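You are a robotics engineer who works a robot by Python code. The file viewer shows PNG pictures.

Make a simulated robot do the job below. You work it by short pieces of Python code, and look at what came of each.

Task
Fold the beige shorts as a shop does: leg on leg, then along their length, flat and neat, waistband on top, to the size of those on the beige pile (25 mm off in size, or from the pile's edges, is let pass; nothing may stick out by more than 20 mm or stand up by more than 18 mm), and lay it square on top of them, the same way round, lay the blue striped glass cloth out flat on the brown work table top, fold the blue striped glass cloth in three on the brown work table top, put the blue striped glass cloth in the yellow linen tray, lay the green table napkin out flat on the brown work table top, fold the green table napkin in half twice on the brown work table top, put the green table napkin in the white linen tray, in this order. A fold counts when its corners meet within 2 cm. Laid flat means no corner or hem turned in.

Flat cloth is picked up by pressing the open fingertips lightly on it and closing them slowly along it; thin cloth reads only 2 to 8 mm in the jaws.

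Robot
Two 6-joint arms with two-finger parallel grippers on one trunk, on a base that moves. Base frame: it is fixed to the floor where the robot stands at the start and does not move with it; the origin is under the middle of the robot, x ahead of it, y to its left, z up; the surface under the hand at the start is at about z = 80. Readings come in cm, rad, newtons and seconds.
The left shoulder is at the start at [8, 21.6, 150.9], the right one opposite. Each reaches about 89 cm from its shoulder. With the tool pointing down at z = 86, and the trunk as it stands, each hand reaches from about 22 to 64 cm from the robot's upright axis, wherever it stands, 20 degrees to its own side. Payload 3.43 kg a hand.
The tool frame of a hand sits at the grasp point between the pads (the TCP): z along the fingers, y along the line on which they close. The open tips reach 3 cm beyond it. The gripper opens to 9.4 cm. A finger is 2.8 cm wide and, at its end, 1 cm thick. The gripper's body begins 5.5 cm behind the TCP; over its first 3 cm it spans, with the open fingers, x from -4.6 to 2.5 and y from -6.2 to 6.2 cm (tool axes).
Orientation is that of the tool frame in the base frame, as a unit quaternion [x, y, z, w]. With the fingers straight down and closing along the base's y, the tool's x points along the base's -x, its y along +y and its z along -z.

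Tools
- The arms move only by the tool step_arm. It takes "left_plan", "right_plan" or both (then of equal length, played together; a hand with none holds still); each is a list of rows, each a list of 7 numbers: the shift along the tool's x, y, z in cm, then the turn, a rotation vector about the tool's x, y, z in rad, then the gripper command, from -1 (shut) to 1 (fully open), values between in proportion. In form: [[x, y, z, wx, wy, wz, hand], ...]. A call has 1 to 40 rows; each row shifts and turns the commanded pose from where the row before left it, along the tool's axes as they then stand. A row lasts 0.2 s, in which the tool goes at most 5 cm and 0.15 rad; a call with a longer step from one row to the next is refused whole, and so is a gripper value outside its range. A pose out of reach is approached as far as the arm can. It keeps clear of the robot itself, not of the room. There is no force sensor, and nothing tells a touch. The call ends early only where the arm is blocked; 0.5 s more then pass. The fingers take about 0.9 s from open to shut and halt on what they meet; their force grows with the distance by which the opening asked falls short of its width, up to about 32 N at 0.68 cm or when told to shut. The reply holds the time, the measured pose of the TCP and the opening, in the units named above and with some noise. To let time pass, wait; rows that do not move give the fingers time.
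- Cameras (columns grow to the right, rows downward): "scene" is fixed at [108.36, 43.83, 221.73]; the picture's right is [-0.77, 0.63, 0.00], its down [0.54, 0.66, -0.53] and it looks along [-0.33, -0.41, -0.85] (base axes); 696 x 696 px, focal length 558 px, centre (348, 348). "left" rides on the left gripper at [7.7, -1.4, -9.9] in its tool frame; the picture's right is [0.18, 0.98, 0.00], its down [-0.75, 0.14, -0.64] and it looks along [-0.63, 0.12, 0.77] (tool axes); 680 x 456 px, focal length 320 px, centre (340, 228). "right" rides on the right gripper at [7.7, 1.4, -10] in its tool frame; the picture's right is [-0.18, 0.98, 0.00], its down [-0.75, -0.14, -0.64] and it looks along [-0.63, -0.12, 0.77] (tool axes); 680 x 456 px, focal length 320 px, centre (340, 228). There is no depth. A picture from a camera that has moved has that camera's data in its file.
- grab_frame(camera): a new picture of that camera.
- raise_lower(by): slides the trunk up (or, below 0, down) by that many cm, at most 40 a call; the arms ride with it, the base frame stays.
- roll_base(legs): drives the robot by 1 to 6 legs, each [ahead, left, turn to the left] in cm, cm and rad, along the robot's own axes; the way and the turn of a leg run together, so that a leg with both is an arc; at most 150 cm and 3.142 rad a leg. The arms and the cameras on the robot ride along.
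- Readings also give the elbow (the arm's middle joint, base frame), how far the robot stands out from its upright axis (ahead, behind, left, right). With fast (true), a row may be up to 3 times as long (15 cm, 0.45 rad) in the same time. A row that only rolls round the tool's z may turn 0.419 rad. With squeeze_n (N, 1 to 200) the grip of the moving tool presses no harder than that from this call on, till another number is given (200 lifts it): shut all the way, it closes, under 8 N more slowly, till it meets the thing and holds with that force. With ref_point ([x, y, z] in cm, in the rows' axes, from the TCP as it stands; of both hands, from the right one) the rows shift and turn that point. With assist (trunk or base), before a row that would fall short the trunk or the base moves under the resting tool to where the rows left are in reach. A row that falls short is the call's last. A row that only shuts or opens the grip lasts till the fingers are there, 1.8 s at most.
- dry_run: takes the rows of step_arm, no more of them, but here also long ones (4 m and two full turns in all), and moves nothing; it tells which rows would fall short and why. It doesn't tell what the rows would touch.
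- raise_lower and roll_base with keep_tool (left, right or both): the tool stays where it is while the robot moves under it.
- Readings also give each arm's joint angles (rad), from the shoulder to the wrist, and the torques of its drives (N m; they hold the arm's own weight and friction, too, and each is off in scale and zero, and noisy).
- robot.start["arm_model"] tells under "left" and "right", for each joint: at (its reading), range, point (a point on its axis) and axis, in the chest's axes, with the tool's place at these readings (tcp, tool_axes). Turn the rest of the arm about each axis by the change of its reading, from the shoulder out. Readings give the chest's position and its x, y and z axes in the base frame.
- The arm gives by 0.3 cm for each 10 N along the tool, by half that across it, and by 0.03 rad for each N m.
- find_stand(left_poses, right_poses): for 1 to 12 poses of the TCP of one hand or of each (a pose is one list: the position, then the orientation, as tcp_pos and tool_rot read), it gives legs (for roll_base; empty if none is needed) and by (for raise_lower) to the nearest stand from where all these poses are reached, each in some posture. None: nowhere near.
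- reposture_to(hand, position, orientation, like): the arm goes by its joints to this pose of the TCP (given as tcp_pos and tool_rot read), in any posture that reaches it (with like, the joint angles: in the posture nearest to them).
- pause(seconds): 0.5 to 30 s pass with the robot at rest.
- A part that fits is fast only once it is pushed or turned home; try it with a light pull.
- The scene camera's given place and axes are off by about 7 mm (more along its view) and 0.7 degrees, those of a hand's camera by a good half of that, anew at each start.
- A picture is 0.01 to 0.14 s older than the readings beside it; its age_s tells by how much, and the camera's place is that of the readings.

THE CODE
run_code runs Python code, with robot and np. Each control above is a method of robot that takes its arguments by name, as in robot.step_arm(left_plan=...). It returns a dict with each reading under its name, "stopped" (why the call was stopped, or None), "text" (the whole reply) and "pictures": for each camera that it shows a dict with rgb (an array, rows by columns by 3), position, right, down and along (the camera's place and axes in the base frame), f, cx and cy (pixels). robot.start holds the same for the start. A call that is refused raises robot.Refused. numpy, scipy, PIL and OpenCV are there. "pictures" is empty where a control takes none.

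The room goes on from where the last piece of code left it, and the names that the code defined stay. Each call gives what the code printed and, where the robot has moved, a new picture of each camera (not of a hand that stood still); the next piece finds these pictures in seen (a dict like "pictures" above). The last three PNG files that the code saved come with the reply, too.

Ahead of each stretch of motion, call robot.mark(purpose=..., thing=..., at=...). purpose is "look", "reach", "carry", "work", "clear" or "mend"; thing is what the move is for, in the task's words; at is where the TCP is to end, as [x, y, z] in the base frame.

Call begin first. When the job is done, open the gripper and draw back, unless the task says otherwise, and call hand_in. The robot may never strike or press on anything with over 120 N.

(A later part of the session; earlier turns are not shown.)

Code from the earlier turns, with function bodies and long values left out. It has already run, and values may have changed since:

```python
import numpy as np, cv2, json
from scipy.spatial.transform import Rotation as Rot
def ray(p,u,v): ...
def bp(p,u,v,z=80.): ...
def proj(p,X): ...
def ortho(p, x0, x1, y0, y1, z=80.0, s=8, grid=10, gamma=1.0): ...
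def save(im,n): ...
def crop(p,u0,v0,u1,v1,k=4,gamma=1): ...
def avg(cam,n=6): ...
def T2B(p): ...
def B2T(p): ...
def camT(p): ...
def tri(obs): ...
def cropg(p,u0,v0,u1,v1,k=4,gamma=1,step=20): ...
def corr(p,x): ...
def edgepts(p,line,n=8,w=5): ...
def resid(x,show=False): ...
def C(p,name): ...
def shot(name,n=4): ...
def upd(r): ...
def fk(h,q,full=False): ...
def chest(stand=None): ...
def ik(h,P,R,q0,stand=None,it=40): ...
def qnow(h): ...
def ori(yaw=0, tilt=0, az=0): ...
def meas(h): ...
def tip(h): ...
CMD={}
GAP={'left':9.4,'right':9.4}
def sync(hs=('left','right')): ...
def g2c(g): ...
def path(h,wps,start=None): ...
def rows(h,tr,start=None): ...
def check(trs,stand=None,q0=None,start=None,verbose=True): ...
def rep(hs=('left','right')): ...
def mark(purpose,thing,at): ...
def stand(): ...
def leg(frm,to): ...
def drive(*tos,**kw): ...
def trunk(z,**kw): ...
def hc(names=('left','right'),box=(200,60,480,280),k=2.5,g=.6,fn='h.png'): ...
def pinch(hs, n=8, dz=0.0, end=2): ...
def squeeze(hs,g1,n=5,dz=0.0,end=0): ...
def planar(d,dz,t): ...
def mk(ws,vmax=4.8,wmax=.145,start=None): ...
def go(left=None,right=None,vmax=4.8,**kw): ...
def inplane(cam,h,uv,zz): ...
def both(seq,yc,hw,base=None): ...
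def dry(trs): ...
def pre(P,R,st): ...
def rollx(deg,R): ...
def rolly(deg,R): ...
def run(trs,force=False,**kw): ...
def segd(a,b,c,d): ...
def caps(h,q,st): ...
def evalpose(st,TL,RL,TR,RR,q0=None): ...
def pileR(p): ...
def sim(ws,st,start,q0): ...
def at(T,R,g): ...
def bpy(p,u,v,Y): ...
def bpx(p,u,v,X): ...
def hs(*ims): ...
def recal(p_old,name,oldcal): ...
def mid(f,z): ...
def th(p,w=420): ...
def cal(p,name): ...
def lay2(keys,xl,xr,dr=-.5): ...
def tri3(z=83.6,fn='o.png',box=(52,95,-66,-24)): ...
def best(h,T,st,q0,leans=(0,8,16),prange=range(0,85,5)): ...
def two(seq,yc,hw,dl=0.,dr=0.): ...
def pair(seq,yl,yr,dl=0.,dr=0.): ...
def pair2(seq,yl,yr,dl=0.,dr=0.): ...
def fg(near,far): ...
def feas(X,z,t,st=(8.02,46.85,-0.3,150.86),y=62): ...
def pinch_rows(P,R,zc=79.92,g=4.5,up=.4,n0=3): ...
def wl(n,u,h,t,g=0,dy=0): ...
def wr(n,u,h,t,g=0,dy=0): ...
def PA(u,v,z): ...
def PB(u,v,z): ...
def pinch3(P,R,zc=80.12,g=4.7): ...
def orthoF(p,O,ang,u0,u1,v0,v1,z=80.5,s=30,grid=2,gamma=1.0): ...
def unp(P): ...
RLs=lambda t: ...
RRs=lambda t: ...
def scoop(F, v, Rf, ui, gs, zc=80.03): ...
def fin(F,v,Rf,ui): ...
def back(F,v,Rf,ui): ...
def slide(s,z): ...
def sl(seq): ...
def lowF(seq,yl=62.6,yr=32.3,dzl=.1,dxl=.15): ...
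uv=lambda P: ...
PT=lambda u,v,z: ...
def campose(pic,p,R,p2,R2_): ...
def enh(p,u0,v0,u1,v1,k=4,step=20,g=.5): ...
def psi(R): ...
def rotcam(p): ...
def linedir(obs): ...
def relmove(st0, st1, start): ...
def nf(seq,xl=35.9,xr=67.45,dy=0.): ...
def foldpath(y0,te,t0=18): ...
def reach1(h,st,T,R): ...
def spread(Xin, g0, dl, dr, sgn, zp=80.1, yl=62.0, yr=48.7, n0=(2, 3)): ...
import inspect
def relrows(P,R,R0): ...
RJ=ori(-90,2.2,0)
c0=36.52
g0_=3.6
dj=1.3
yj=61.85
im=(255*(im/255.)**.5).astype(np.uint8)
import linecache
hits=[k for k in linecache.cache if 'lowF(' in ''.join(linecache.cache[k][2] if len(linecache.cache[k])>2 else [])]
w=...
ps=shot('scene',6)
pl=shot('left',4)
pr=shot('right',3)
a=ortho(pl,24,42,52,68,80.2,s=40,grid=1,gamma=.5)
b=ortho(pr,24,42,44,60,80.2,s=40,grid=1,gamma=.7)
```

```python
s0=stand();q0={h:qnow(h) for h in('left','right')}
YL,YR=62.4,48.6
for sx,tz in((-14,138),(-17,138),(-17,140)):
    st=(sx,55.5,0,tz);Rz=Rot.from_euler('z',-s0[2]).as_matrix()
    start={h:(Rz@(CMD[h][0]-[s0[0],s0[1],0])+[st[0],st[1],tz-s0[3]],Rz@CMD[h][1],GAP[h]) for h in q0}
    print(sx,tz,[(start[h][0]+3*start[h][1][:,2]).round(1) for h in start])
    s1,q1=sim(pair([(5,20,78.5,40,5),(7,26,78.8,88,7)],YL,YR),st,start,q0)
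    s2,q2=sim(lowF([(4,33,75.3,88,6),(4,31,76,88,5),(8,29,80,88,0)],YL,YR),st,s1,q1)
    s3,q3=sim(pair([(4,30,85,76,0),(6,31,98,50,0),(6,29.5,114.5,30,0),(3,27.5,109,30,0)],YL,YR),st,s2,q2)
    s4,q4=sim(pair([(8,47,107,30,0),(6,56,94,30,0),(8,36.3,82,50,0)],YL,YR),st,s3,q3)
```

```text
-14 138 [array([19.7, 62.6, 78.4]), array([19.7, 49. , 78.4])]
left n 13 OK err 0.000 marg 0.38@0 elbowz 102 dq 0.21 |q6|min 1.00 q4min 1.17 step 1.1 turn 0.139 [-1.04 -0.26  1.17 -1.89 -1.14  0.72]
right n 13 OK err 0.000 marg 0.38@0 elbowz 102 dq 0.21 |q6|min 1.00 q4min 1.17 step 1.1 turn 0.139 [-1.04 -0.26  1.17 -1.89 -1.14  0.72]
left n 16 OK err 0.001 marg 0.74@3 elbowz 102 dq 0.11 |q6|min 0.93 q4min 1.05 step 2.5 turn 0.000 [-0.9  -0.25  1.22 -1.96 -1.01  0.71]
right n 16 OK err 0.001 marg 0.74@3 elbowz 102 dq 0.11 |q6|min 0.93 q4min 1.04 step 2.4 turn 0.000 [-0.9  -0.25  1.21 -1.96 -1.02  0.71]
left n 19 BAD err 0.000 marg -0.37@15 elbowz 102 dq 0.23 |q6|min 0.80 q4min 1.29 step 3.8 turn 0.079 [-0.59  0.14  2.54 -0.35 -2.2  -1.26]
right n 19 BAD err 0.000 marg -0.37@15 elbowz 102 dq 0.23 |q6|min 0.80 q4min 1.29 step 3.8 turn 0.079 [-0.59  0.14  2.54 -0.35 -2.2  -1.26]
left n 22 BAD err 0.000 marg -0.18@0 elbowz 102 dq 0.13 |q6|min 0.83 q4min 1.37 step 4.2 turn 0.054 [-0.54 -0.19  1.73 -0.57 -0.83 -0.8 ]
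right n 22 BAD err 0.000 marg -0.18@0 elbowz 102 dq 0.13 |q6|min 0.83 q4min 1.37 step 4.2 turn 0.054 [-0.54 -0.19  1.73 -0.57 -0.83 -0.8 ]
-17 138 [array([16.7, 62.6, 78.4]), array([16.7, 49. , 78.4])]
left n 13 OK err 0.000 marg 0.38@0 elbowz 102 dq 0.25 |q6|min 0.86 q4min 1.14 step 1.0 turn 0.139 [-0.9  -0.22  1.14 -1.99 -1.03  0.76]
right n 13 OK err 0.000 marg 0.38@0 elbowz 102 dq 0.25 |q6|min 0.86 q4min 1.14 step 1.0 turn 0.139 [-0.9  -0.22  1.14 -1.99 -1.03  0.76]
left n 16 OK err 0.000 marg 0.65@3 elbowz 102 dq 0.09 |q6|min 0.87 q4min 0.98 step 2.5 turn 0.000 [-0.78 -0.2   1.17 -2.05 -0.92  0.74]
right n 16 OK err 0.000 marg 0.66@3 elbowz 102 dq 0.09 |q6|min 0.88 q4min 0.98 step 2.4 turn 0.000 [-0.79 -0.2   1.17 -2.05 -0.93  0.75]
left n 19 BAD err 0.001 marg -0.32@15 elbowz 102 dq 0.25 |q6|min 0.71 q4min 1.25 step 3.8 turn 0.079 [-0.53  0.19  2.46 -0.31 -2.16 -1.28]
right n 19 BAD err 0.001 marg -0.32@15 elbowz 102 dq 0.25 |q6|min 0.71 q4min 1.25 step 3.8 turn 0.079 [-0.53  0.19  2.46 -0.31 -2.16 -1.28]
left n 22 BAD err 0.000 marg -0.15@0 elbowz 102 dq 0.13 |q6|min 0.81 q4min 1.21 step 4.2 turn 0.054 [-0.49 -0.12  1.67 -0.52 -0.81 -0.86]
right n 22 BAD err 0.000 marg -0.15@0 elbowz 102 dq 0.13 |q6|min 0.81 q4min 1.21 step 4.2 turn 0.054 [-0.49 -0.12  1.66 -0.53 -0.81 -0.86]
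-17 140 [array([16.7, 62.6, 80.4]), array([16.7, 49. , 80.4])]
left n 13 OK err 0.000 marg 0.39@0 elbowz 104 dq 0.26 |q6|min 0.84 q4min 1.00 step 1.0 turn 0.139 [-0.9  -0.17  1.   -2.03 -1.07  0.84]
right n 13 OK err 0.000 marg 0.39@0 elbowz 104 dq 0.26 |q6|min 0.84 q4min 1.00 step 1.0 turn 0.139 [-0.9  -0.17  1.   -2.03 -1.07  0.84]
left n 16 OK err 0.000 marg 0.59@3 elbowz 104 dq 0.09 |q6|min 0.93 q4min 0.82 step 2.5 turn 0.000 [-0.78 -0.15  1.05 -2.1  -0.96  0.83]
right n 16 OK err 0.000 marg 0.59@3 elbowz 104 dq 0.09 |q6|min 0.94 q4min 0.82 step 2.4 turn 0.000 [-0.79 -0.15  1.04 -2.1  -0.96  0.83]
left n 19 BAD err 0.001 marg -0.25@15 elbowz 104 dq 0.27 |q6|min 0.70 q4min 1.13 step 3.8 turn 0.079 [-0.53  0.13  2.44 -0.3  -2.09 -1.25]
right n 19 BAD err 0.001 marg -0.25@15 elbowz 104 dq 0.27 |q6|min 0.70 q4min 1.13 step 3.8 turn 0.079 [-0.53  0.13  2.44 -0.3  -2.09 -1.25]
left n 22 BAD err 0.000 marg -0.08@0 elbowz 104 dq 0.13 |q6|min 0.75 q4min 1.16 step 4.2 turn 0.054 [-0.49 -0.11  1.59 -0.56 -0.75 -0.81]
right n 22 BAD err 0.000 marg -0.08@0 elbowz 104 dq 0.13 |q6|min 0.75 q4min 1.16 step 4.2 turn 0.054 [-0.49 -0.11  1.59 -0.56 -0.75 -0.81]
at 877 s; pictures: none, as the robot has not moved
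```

```python
for sx,tz in((-17,140),(-17,138)):
  st=(sx,55.5,0,tz);Rz=Rot.from_euler('z',-s0[2]).as_matrix()
  start={h:(Rz@(CMD[h][0]-[s0[0],s0[1],0])+[st[0],st[1],tz-s0[3]],Rz@CMD[h][1],GAP[h]) for h in q0}
  s1,q1=sim(pair([(5,20,78.5,40,5),(7,26,78.8,88,7)],YL,YR),st,start,q0)
  s2,q2=sim(lowF([(4,33,75.3,88,6),(4,31,76,88,5),(8,29,80,88,0)],YL,YR),st,s1,q1)
  for T1,T2,T3 in((60,50,45),(70,55,45),(80,65,50)):
    print('---',sx,tz,T1,T2,T3)
    s3,q3=sim(pair([(4,30,85,80,0),(6,31,98,T1,0),(6,29.5,114.5,T1,0),(3,27.5,109,T1,0)],YL,YR),st,s2,q2)
    s4,q4=sim(pair([(8,47,107,T2,0),(6,56,94,T3,0),(8,36.3,82,50,0)],YL,YR),st,s3,q3)
```

```text
left n 13 OK err 0.000 marg 0.39@0 elbowz 104 dq 0.26 |q6|min 0.84 q4min 1.00 step 1.0 turn 0.139 [-0.9  -0.17  1.   -2.03 -1.07  0.84]
right n 13 OK err 0.000 marg 0.39@0 elbowz 104 dq 0.26 |q6|min 0.84 q4min 1.00 step 1.0 turn 0.139 [-0.9  -0.17  1.   -2.03 -1.07  0.84]
left n 16 OK err 0.000 marg 0.59@3 elbowz 104 dq 0.09 |q6|min 0.93 q4min 0.82 step 2.5 turn 0.000 [-0.78 -0.15  1.05 -2.1  -0.96  0.83]
right n 16 OK err 0.000 marg 0.59@3 elbowz 104 dq 0.09 |q6|min 0.94 q4min 0.82 step 2.4 turn 0.000 [-0.79 -0.15  1.04 -2.1  -0.96  0.83]
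--- -17 140 60 50 45
left n 19 OK err 0.001 marg 0.01@15 elbowz 104 dq 0.25 |q6|min 0.70 q4min 1.11 step 3.6 turn 0.068 [-0.74 -0.25  2.49 -0.63 -1.38 -1.  ]
right n 19 OK err 0.001 marg 0.01@15 elbowz 104 dq 0.25 |q6|min 0.70 q4min 1.11 step 3.6 turn 0.068 [-0.74 -0.25  2.49 -0.63 -1.38 -1.  ]
left n 22 OK err 0.001 marg 0.09@0 elbowz 104 dq 0.13 |q6|min 0.75 q4min 1.30 step 4.1 turn 0.025 [-0.49 -0.11  1.59 -0.56 -0.75 -0.81]
right n 22 OK err 0.001 marg 0.09@0 elbowz 104 dq 0.13 |q6|min 0.75 q4min 1.30 step 4.1 turn 0.025 [-0.49 -0.11  1.59 -0.56 -0.75 -0.81]
--- -17 140 70 55 45
left n 19 OK err 0.001 marg 0.04@15 elbowz 104 dq 0.18 |q6|min 0.70 q4min 1.12 step 3.6 turn 0.040 [-0.79 -0.35  2.43 -0.82 -1.15 -0.82]
right n 19 OK err 0.001 marg 0.04@15 elbowz 104 dq 0.18 |q6|min 0.70 q4min 1.11 step 3.6 turn 0.040 [-0.79 -0.35  2.43 -0.82 -1.15 -0.82]
left n 22 OK err 0.001 marg 0.14@0 elbowz 104 dq 0.13 |q6|min 0.75 q4min 1.30 step 4.1 turn 0.038 [-0.49 -0.11  1.59 -0.56 -0.75 -0.81]
right n 22 OK err 0.001 marg 0.14@0 elbowz 104 dq 0.13 |q6|min 0.75 q4min 1.30 step 4.1 turn 0.038 [-0.49 -0.11  1.59 -0.56 -0.75 -0.81]
--- -17 140 80 65 50
left n 19 OK err 0.001 marg 0.11@15 elbowz 104 dq 0.15 |q6|min 0.71 q4min 1.12 step 3.6 turn 0.041 [-0.83 -0.41  2.34 -1.07 -0.98 -0.58]
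right n 19 OK err 0.001 marg 0.11@15 elbowz 104 dq 0.15 |q6|min 0.71 q4min 1.12 step 3.6 turn 0.041 [-0.83 -0.41  2.34 -1.07 -0.98 -0.58]
left n 22 OK err 0.000 marg 0.22@0 elbowz 104 dq 0.13 |q6|min 0.75 q4min 1.31 step 4.1 turn 0.051 [-0.49 -0.11  1.59 -0.56 -0.75 -0.81]
right n 22 OK err 0.000 marg 0.22@0 elbowz 104 dq 0.13 |q6|min 0.75 q4min 1.31 step 4.1 turn 0.051 [-0.49 -0.11  1.59 -0.56 -0.75 -0.81]
left n 13 OK err 0.000 marg 0.38@0 elbowz 102 dq 0.25 |q6|min 0.86 q4min 1.14 step 1.0 turn 0.139 [-0.9  -0.22  1.14 -1.99 -1.03  0.76]
right n 13 OK err 0.000 marg 0.38@0 elbowz 102 dq 0.25 |q6|min 0.86 q4min 1.14 step 1.0 turn 0.139 [-0.9  -0.22  1.14 -1.99 -1.03  0.76]
left n 16 OK err 0.000 marg 0.65@3 elbowz 102 dq 0.09 |q6|min 0.87 q4min 0.98 step 2.5 turn 0.000 [-0.78 -0.2   1.17 -2.05 -0.92  0.74]
right n 16 OK err 0.000 marg 0.66@3 elbowz 102 dq 0.09 |q6|min 0.88 q4min 0.98 step 2.4 turn 0.000 [-0.79 -0.2   1.17 -2.05 -0.93  0.75]
--- -17 138 60 50 45
left n 19 BAD err 0.001 marg -0.02@15 elbowz 102 dq 0.24 |q6|min 0.71 q4min 1.23 step 3.6 turn 0.068 [-0.74 -0.21  2.53 -0.63 -1.44 -1.05]
right n 19 BAD err 0.001 marg -0.02@15 elbowz 102 dq 0.24 |q6|min 0.71 q4min 1.23 step 3.6 turn 0.068 [-0.74 -0.21  2.53 -0.63 -1.44 -1.05]
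left n 22 OK err 0.001 marg 0.05@0 elbowz 102 dq 0.12 |q6|min 0.81 q4min 1.35 step 4.1 turn 0.025 [-0.49 -0.12  1.67 -0.52 -0.81 -0.86]
right n 22 OK err 0.001 marg 0.05@0 elbowz 102 dq 0.12 |q6|min 0.81 q4min 1.35 step 4.1 turn 0.025 [-0.49 -0.12  1.67 -0.52 -0.81 -0.86]
--- -17 138 70 55 45
left n 19 BAD err 0.001 marg 0.01@15 elbowz 102 dq 0.18 |q6|min 0.71 q4min 1.23 step 3.6 turn 0.040 [-0.79 -0.32  2.48 -0.8  -1.21 -0.88]
right n 19 BAD err 0.001 marg 0.01@15 elbowz 102 dq 0.18 |q6|min 0.71 q4min 1.23 step 3.6 turn 0.040 [-0.79 -0.32  2.48 -0.8  -1.21 -0.88]
left n 22 OK err 0.001 marg 0.09@0 elbowz 102 dq 0.12 |q6|min 0.81 q4min 1.35 step 4.1 turn 0.038 [-0.49 -0.12  1.67 -0.52 -0.81 -0.86]
right n 22 OK err 0.001 marg 0.09@0 elbowz 102 dq 0.12 |q6|min 0.81 q4min 1.35 step 4.1 turn 0.038 [-0.49 -0.12  1.67 -0.52 -0.81 -0.86]
--- -17 138 80 65 50
left n 19 OK err 0.001 marg 0.07@15 elbowz 102 dq 0.15 |q6|min 0.72 q4min 1.24 step 3.6 turn 0.041 [-0.83 -0.4   2.4  -1.03 -1.01 -0.66]
right n 19 OK err 0.001 marg 0.07@15 elbowz 102 dq 0.15 |q6|min 0.72 q4min 1.24 step 3.6 turn 0.041 [-0.83 -0.39  2.4  -1.03 -1.01 -0.66]
left n 22 OK err 0.000 marg 0.17@0 elbowz 102 dq 0.12 |q6|min 0.81 q4min 1.37 step 4.1 turn 0.051 [-0.49 -0.12  1.67 -0.52 -0.81 -0.86]
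right n 22 OK err 0.000 marg 0.17@0 elbowz 102 dq 0.12 |q6|min 0.81 q4min 1.37 step 4.1 turn 0.051 [-0.49 -0.12  1.67 -0.52 -0.81 -0.86]
at 877 s; pictures: none, as the robot has not moved
```

```python
mark('reach','green table napkin',[23,62.4,78.9])
drive((-17,55.5,0));trunk(140);rep()
go(**pair([(5,20,79.5,40,5),(8,26.5,78.8,88,7)],YL,YR))
S=shot('scene',4);L=shot('left',6);Rr=shot('right',6)
save(hs(cropg(L,200,40,480,300,3,.55),cropg(Rr,200,40,480,300,3,.7)),'b.png')
```

```text
drive [[-17.39, 0.56, -0.0]] stopped None stand [-16.6  55.6] 0.0 deg z 143.5 dt 1.9
trunk 140.1 None
  left tip [16.75 62.54 80.49] d [0. 0. 0.] drot 0.000 gap 3.03 t 880.0
  right tip [16.49 49.06 80.59] d [0. 0. 0.] drot 0.000 gap 3.04 t 880.0
left n 14 OK err 0.000 marg 0.39@0 elbowz 104 dq 0.23 |q6|min 0.83 q4min 0.98 step 1.0 turn 0.134 [-0.88 -0.15  0.98 -2.06 -1.05  0.86]
right n 14 OK err 0.000 marg 0.39@0 elbowz 104 dq 0.24 |q6|min 0.82 q4min 0.98 step 1.0 turn 0.134 [-0.87 -0.15  0.98 -2.06 -1.05  0.86]
  left tip [26.77 62.4  78.75] d [ 0.27  0.01 -0.03] drot 0.008 gap 7.03 t 884.0
  right tip [26.82 48.53 78.62] d [ 0.32 -0.08 -0.17] drot 0.004 gap 7.02 t 884.0
at 884 s; pictures: scene, right, left, b.png
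```

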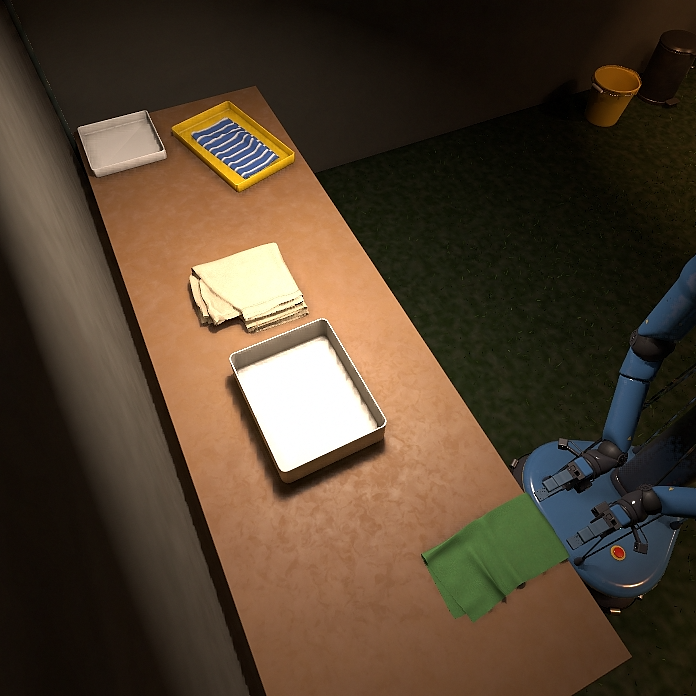

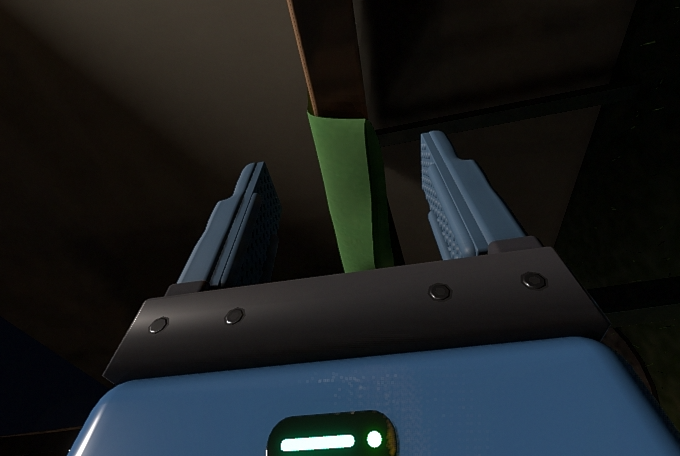

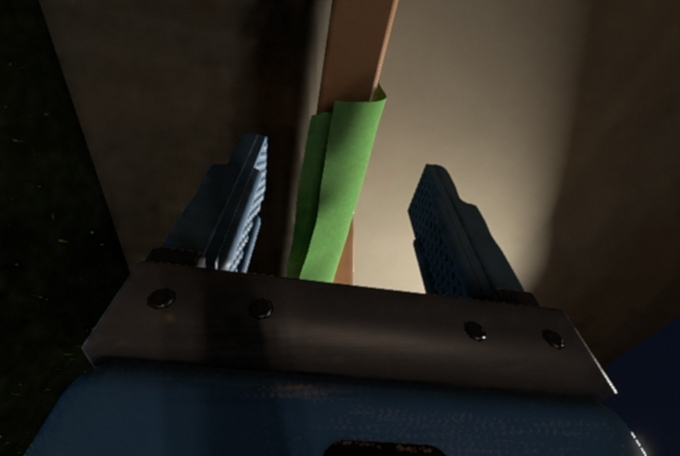

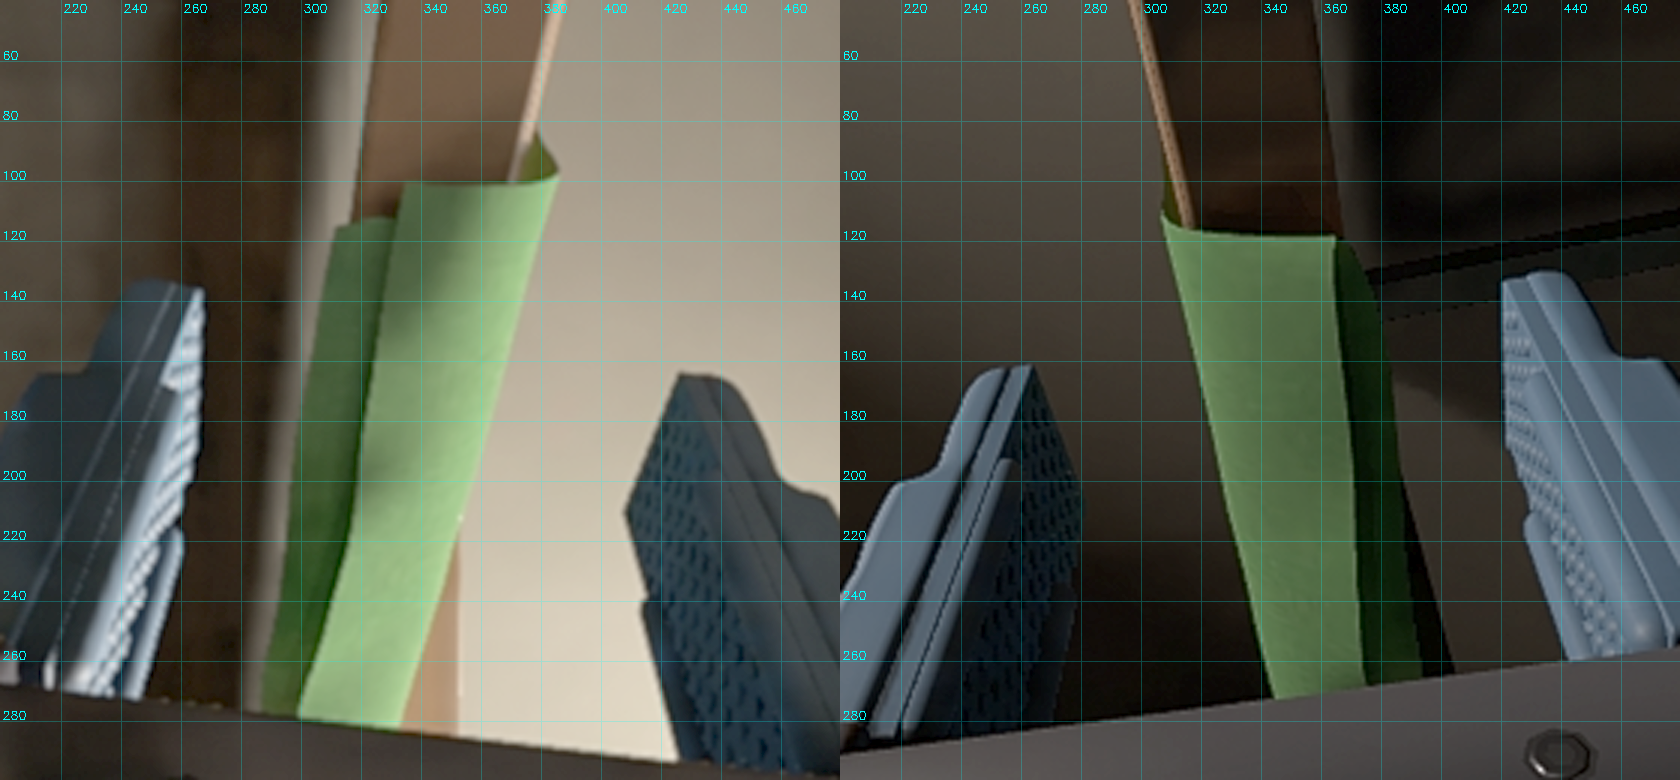

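```python
print('L top corner',bpy(L,334,100.5,64.8).round(2),'apex',bpy(L,385,98,64.8).round(2),'bot corner',bpy(L,312,115,64.0).round(2))
print('R corner',bpy(Rr,365,119,46.6).round(2),'apex',bpy(Rr,307,113,46.6).round(2))
print('table L',bpx(L,317,112,31.5).round(2),bpx(L,369,100,31.5).round(2),'R',bpx(Rr,318,115,31.3).round(2),bpx(Rr,366,115,31.3).round(2))
for nm,p,pts in(('Ltop',L,((330,130),(324,170),(318,210),(300,275))),('Lbot',L,((305,140),(299,190),(294,230),(288,275))),('Rtop',Rr,((367,150),(370,200),(374,265))),('Rbot',Rr,((374,130),(381,150),(387,200),(394,260)))):
    for X in(30.3,31.0): print(nm,X,[bpx(p,u,v,X)[1:].round(1).tolist() for u,v in pts])
# table edge X from both edges of the slab
for p,pts in((L,((317,112),(369,100),(331,2),(394,2))),(Rr,((318,115),(366,115),(291,2),(353,2)))):
    print([bp(p,u,v,z).round(1) for (u,v),z in zip(pts,(77.1,80.1,77.1,80.1) if p is L else (80.1,77.1,80.1,77.1))])
print(L['position'],Rr['position'])
```

```text
L top corner [29.63 64.8  78.03] apex [31.67 64.8  80.73] bot corner [29.34 64.   77.1 ]
R corner [28.54 46.6  77.05] apex [30.93 46.6  79.99]
table L [31.5  63.38 77.23] [31.5  64.58 79.89] R [31.3  46.96 79.47] [31.3  47.49 76.85]
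Ltop 30.3 [[63.0, 78.1], [60.6, 78.2], [57.6, 78.2], [51.1, 77.8]]
Ltop 31.0 [[62.7, 78.1], [60.2, 78.2], [57.1, 78.2], [50.3, 77.7]]
Lbot 30.3 [[62.2, 76.8], [58.9, 76.9], [55.6, 76.9], [50.9, 76.8]]
Lbot 31.0 [[61.8, 76.8], [58.4, 76.8], [55.0, 76.8], [50.1, 76.8]]
Rtop 30.3 [[49.1, 77.1], [52.6, 77.4], [58.6, 77.8]]
Rtop 31.0 [[49.5, 77.1], [53.1, 77.4], [59.3, 77.8]]
Rbot 30.3 [[48.0, 76.6], [49.3, 76.3], [52.8, 76.3], [58.4, 76.3]]
Rbot 31.0 [[48.3, 76.5], [49.6, 76.3], [53.3, 76.3], [59.1, 76.2]]
[array([34.7, 62.2, 77.1]), array([33.4, 64. , 80.1]), array([32.6, 68.4, 77.1]), array([32.9, 68.9, 80.1])]
[array([37.5, 49.2, 80.1]), array([26. , 45.4, 77.1]), array([37.3, 42.1, 80.1]), array([24.5, 41.6, 77.1])]
[13.79901045 70.04181095 77.94010794] [13.57247636 40.59350436 77.68671172]
at 884 s; pictures: none, as the robot has not moved
```

```python
print('finger L',bpx(L,267.5,136,26.65).round(2),bpx(L,426,164,26.9).round(2),'R',bpx(Rr,420,132,26.7).round(2),bpx(Rr,263,161,26.95).round(2))
def lowN(seq,dzl=.35,dxl=0.): return lowF(seq,YL,YR,dzl=dzl,dxl=dxl)
go(**lowN([(2,29,75.4,88,6.6),(3,32.8,75.5,88,6.2),(3,32.9,76.3,88,5.4)]))
L=shot('left',6);Rr=shot('right',6)
save(hs(cropg(L,250,70,450,290,4,.5),cropg(Rr,230,70,430,290,4,.6)),'b.png')
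```

```text
finger L [26.65 63.77 75.5 ] [26.9  63.77 82.58] R [26.7  46.9  74.87] [26.95 46.96 81.99]
left n 8 OK err 0.001 marg 0.61@4 elbowz 104 dq 0.06 |q6|min 0.91 q4min 0.86 step 1.6 turn 0.000 [-0.67 -0.04  0.89 -2.24 -0.91  0.94]
right n 8 OK err 0.001 marg 0.60@4 elbowz 104 dq 0.06 |q6|min 0.92 q4min 0.83 step 1.6 turn 0.000 [-0.66 -0.03  0.87 -2.26 -0.92  0.96]
  left tip [33.16 62.3  79.26] d [ 0.16 -0.1  -0.08] drot 0.003 gap 5.48 t 886.1
  right tip [33.3  48.6  78.91] d [ 0.31 -0.01 -0.09] drot 0.006 gap 5.44 t 886.1
at 886 s; pictures: scene, right, left, b.png
```

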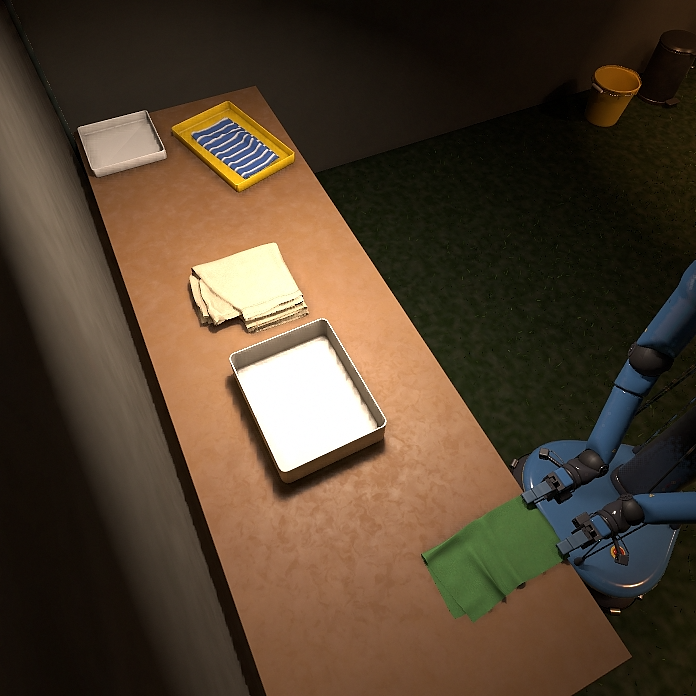

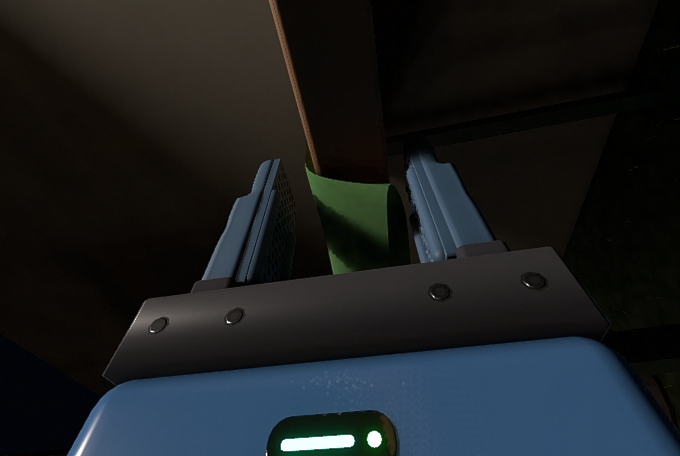

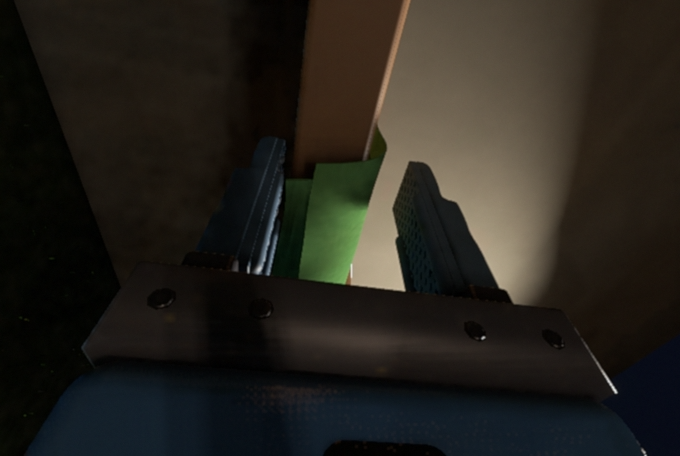

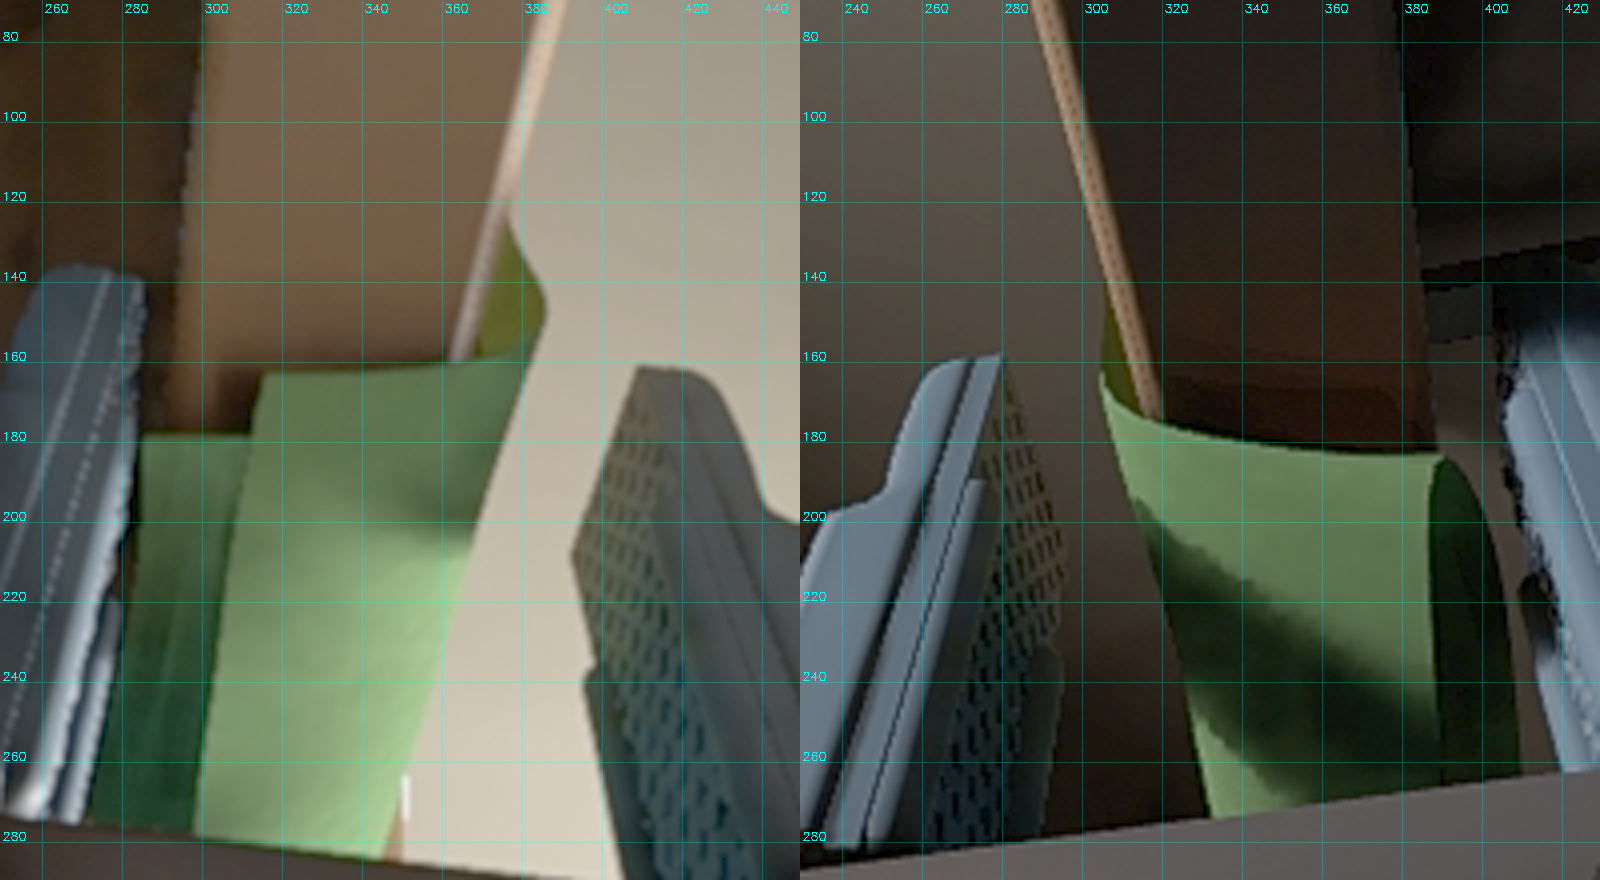

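```python
def lowN(seq,dzl=0.,dxl=0.1): return lowF(seq,YL,YR,dzl=dzl,dxl=dxl)
go(**lowN([(2,32.6,76.88,88,5.0),(5,30.65,76.92,88,4.9),(2,29.9,77.3,88,4.6),(2,29.5,77.95,88,4.0),(2,29.35,78.8,88,3.3),(3,29.35,79.95,88,2.4)]))
L=shot('left',6);Rr=shot('right',6)
save(hs(cropg(L,250,70,450,290,4,.5),cropg(Rr,230,70,430,290,4,.6)),'b.png')
```

```text
left n 16 OK err 0.000 marg 0.63@0 elbowz 104 dq 0.02 |q6|min 0.91 q4min 0.90 step 0.5 turn 0.000 [-0.77 -0.16  1.1  -2.09 -0.93  0.79]
right n 16 OK err 0.000 marg 0.62@0 elbowz 104 dq 0.02 |q6|min 0.91 q4min 0.89 step 0.4 turn 0.000 [-0.77 -0.17  1.1  -2.09 -0.93  0.8 ]
  left tip [29.61 62.41 81.16] d [0.12 0.02 0.03] drot 0.007 gap 2.47 t 889.6
  right tip [29.68 48.55 81.06] d [ 0.29 -0.06 -0.1 ] drot 0.007 gap 2.43 t 889.6
at 890 s; pictures: scene, right, left, b.png
```

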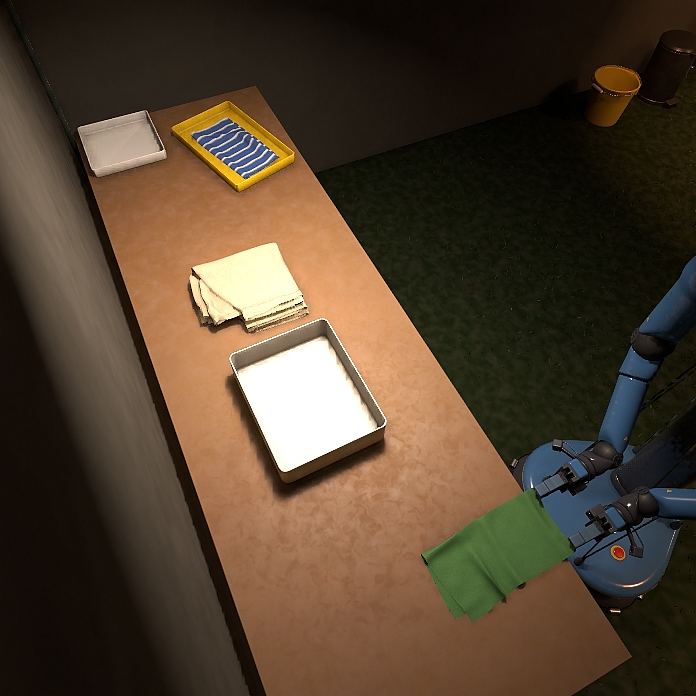

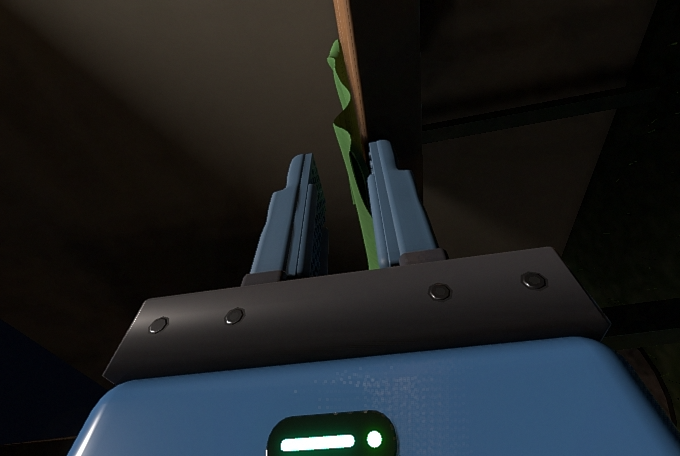

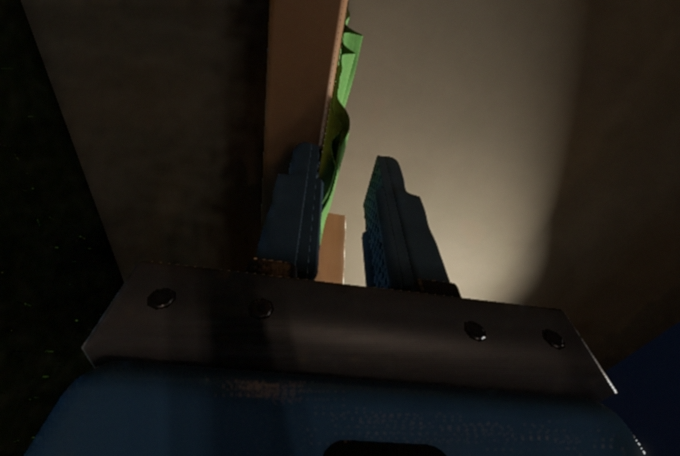

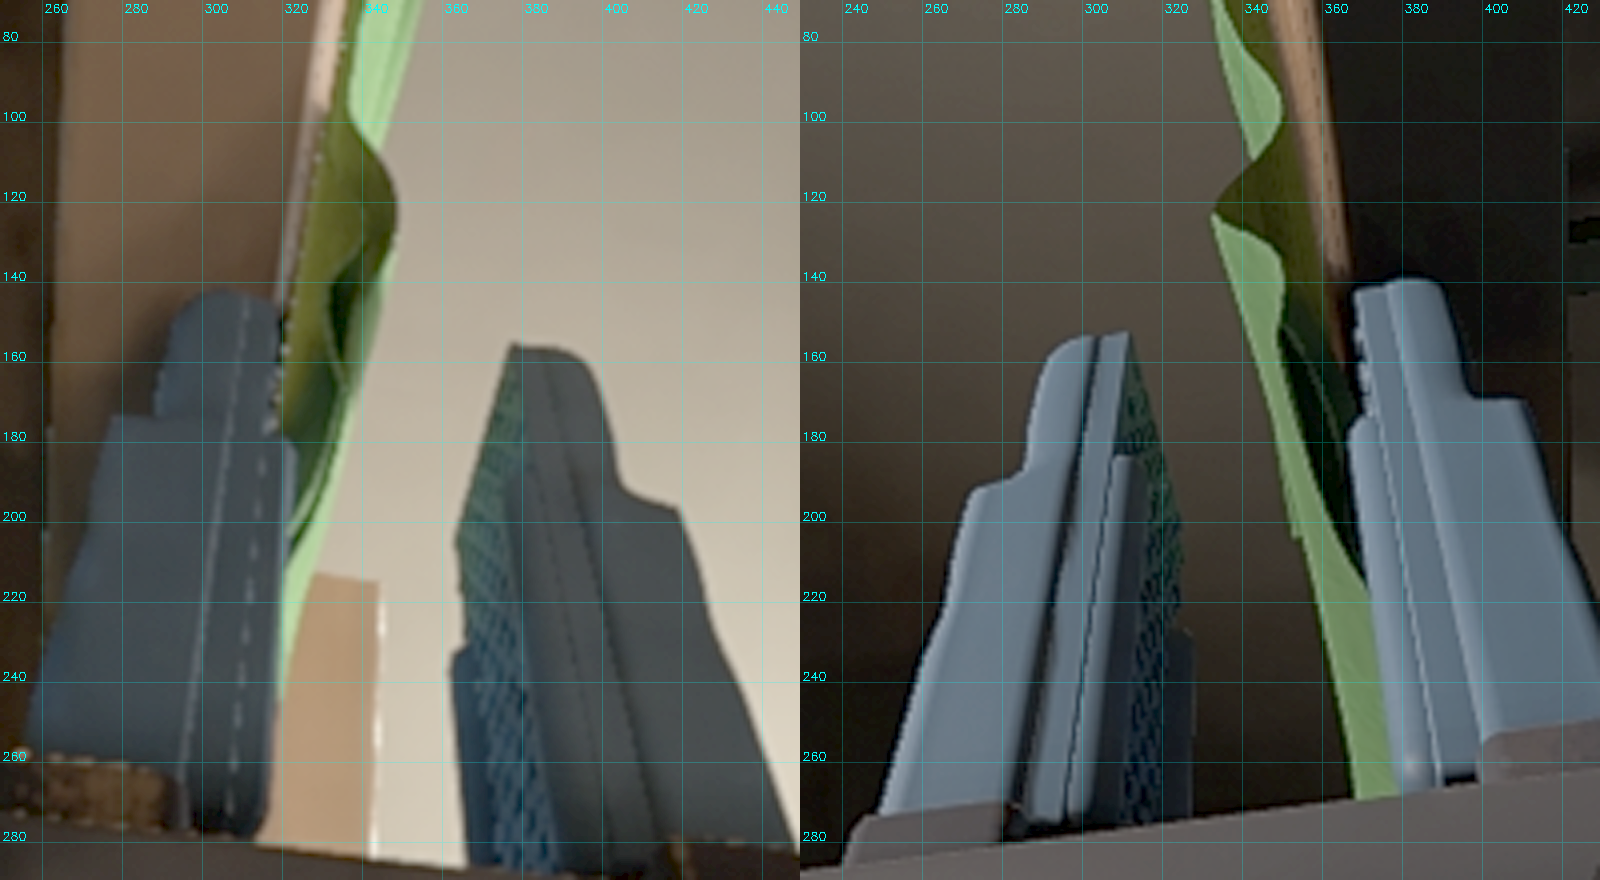

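```python
S=shot('scene',6);save(ortho(S,22,42,42,70,80.6,30,2,.8),'a.png')
go(**lowN([(4,29.15,80.15,88,.8),(1,29.15,80.25,88,0),(3,29.15,80.35,88,0)]))
L=shot('left',6);Rr=shot('right',6)
save(hs(cropg(L,250,70,450,290,4,.5),cropg(Rr,230,70,430,290,4,.6)),'b.png')
S=shot('scene',6);save(ortho(S,22,42,42,70,80.6,30,2,.8),'c.png')
```

```text
left n 8 OK err 0.001 marg 0.76@4 elbowz 104 dq 0.02 |q6|min 0.93 q4min 1.04 step 0.3 turn 0.000 [-0.78 -0.15  1.05 -2.1  -0.95  0.83]
right n 8 OK err 0.001 marg 0.76@4 elbowz 104 dq 0.02 |q6|min 0.93 q4min 1.05 step 0.3 turn 0.000 [-0.78 -0.15  1.05 -2.11 -0.95  0.83]
  left tip [29.38 62.42 80.4 ] d [0.13 0.04 0.05] drot 0.007 gap 0.2 t 892.0
  right tip [29.4  48.6  80.18] d [ 0.25 -0.01 -0.18] drot 0.007 gap 0.2 t 892.0
at 892 s; pictures: scene, right, left, a.png, b.png, c.png
```

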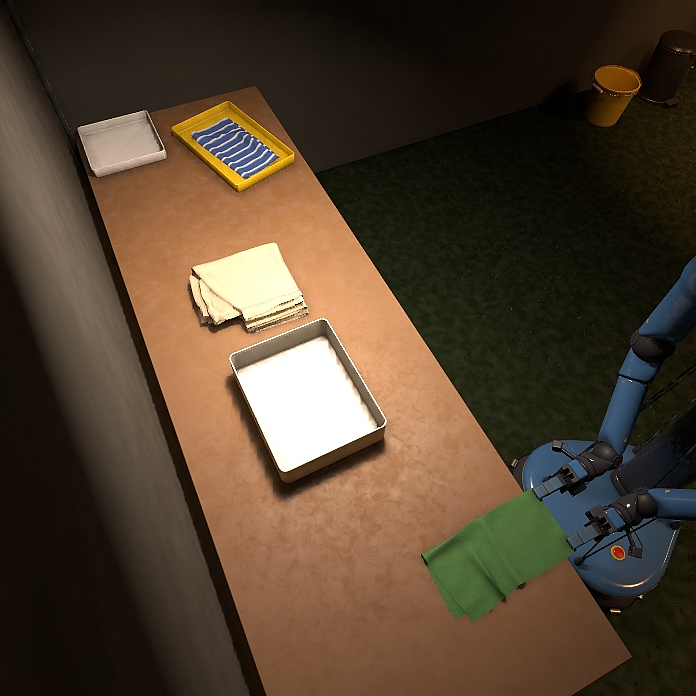

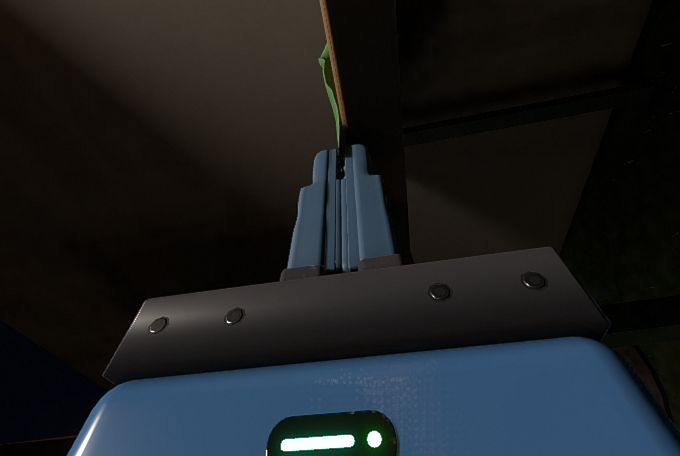

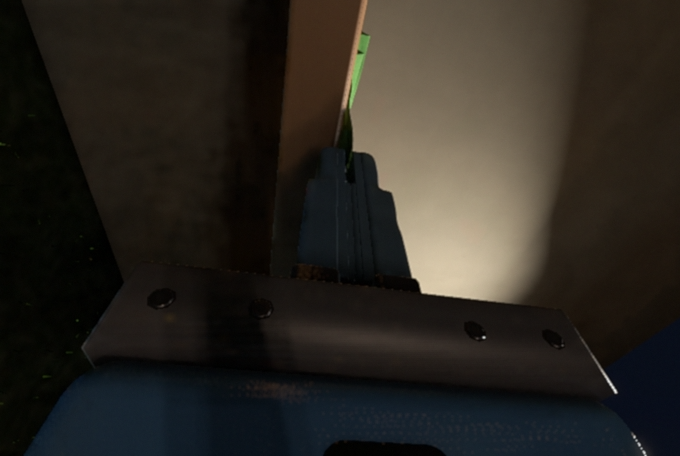

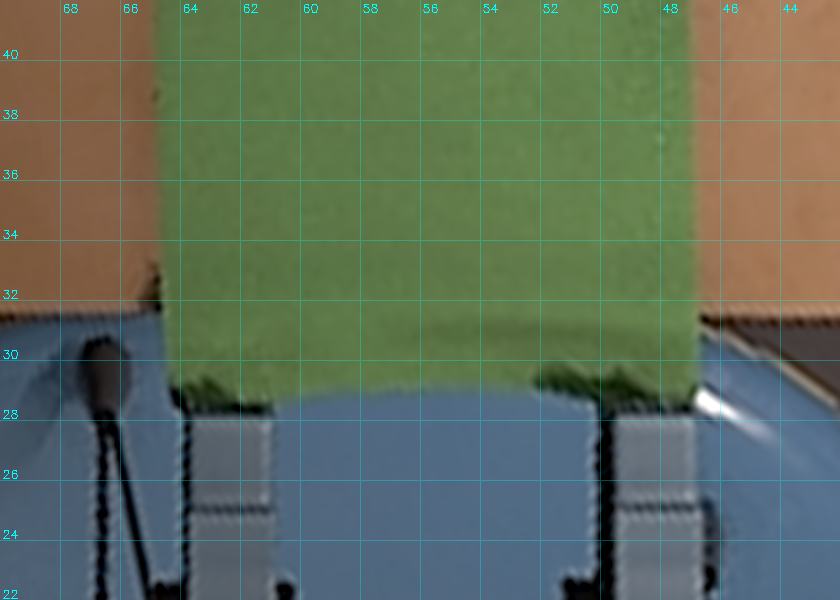

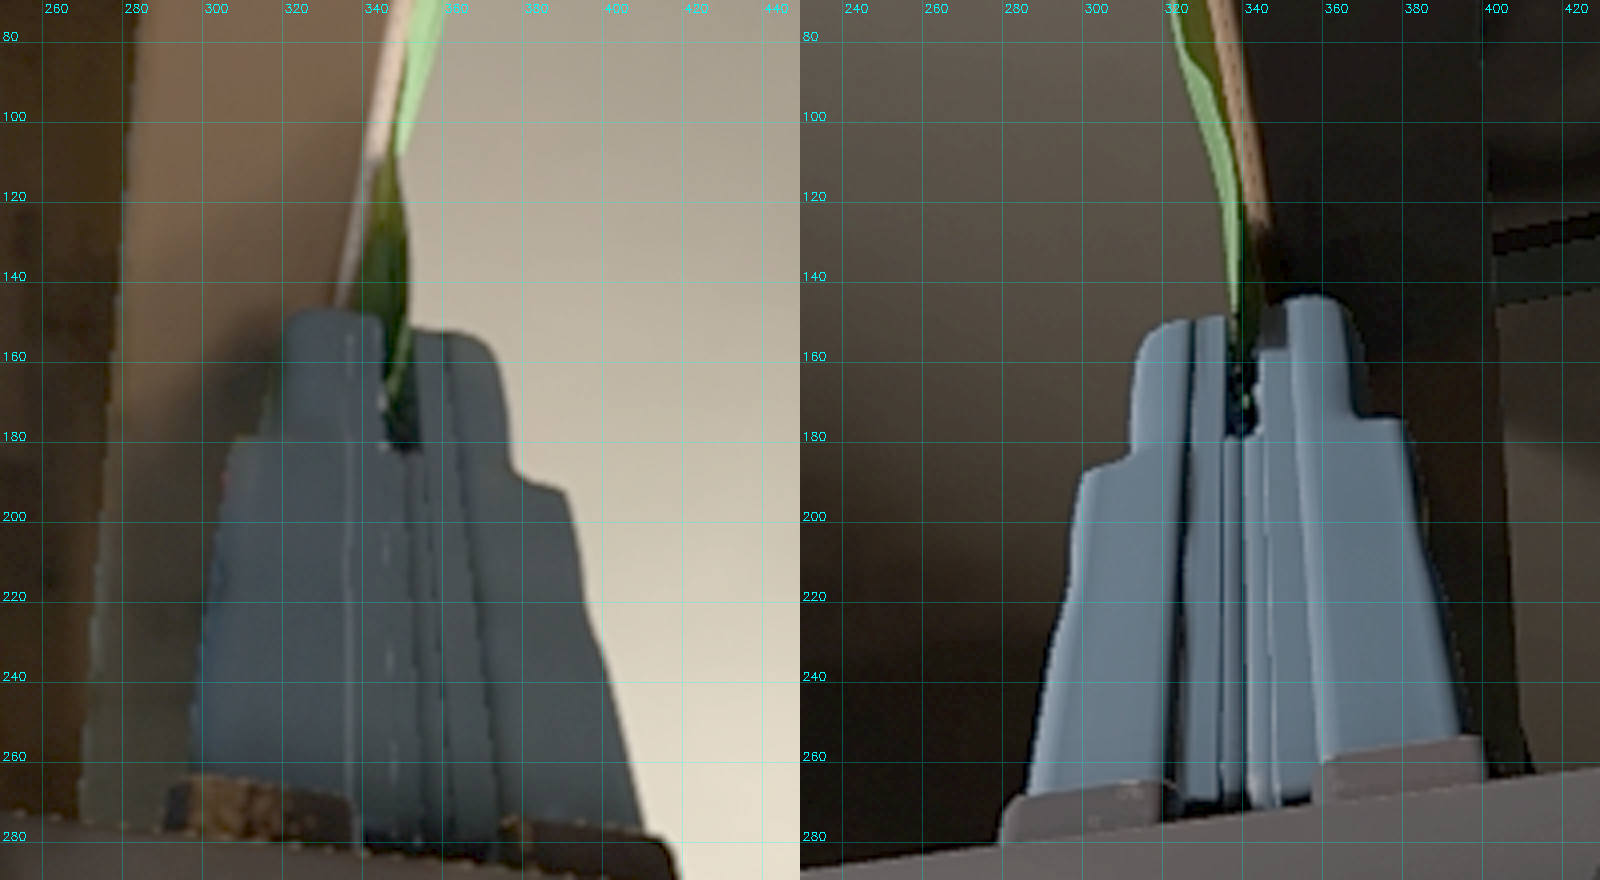

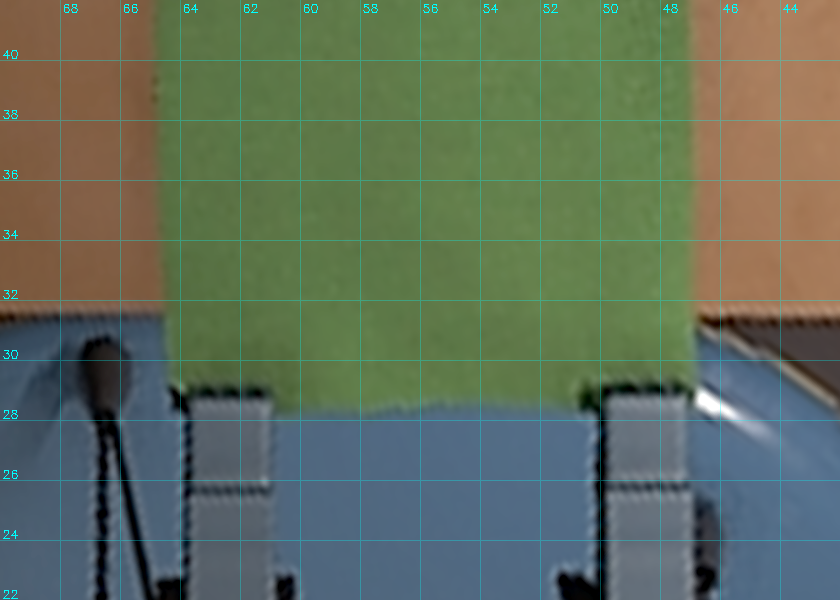

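```python
mark('work','green table napkin',[27,62.4,89])
go(**pair([(3,29.6,83,86,0),(5,30.8,89,82,0)],YL,YR,dl=.1))
L=shot('left',6);Rr=shot('right',6);S=shot('scene',6)
save(hs(cropg(L,200,20,450,270,3.2,.5),cropg(Rr,230,20,480,270,3.2,.6)),'b.png')
save(crop(S,410,440,620,630,5,.8),'a.png')
```

```text
left n 8 OK err 0.001 marg 0.78@0 elbowz 104 dq 0.10 |q6|min 0.72 q4min 1.09 step 1.6 turn 0.016 [-0.72 -0.3   1.6  -1.67 -0.72  0.26]
right n 8 OK err 0.001 marg 0.78@0 elbowz 104 dq 0.10 |q6|min 0.71 q4min 1.10 step 1.6 turn 0.016 [-0.72 -0.31  1.6  -1.68 -0.71  0.26]
  left tip [31.15 62.51 89.07] d [0.25 0.1  0.06] drot 0.003 gap 0.2 t 894.4
  right tip [31.24 48.58 88.84] d [ 0.44 -0.04 -0.17] drot 0.006 gap 0.2 t 894.4
at 894 s; pictures: scene, right, left, b.png, a.png
```

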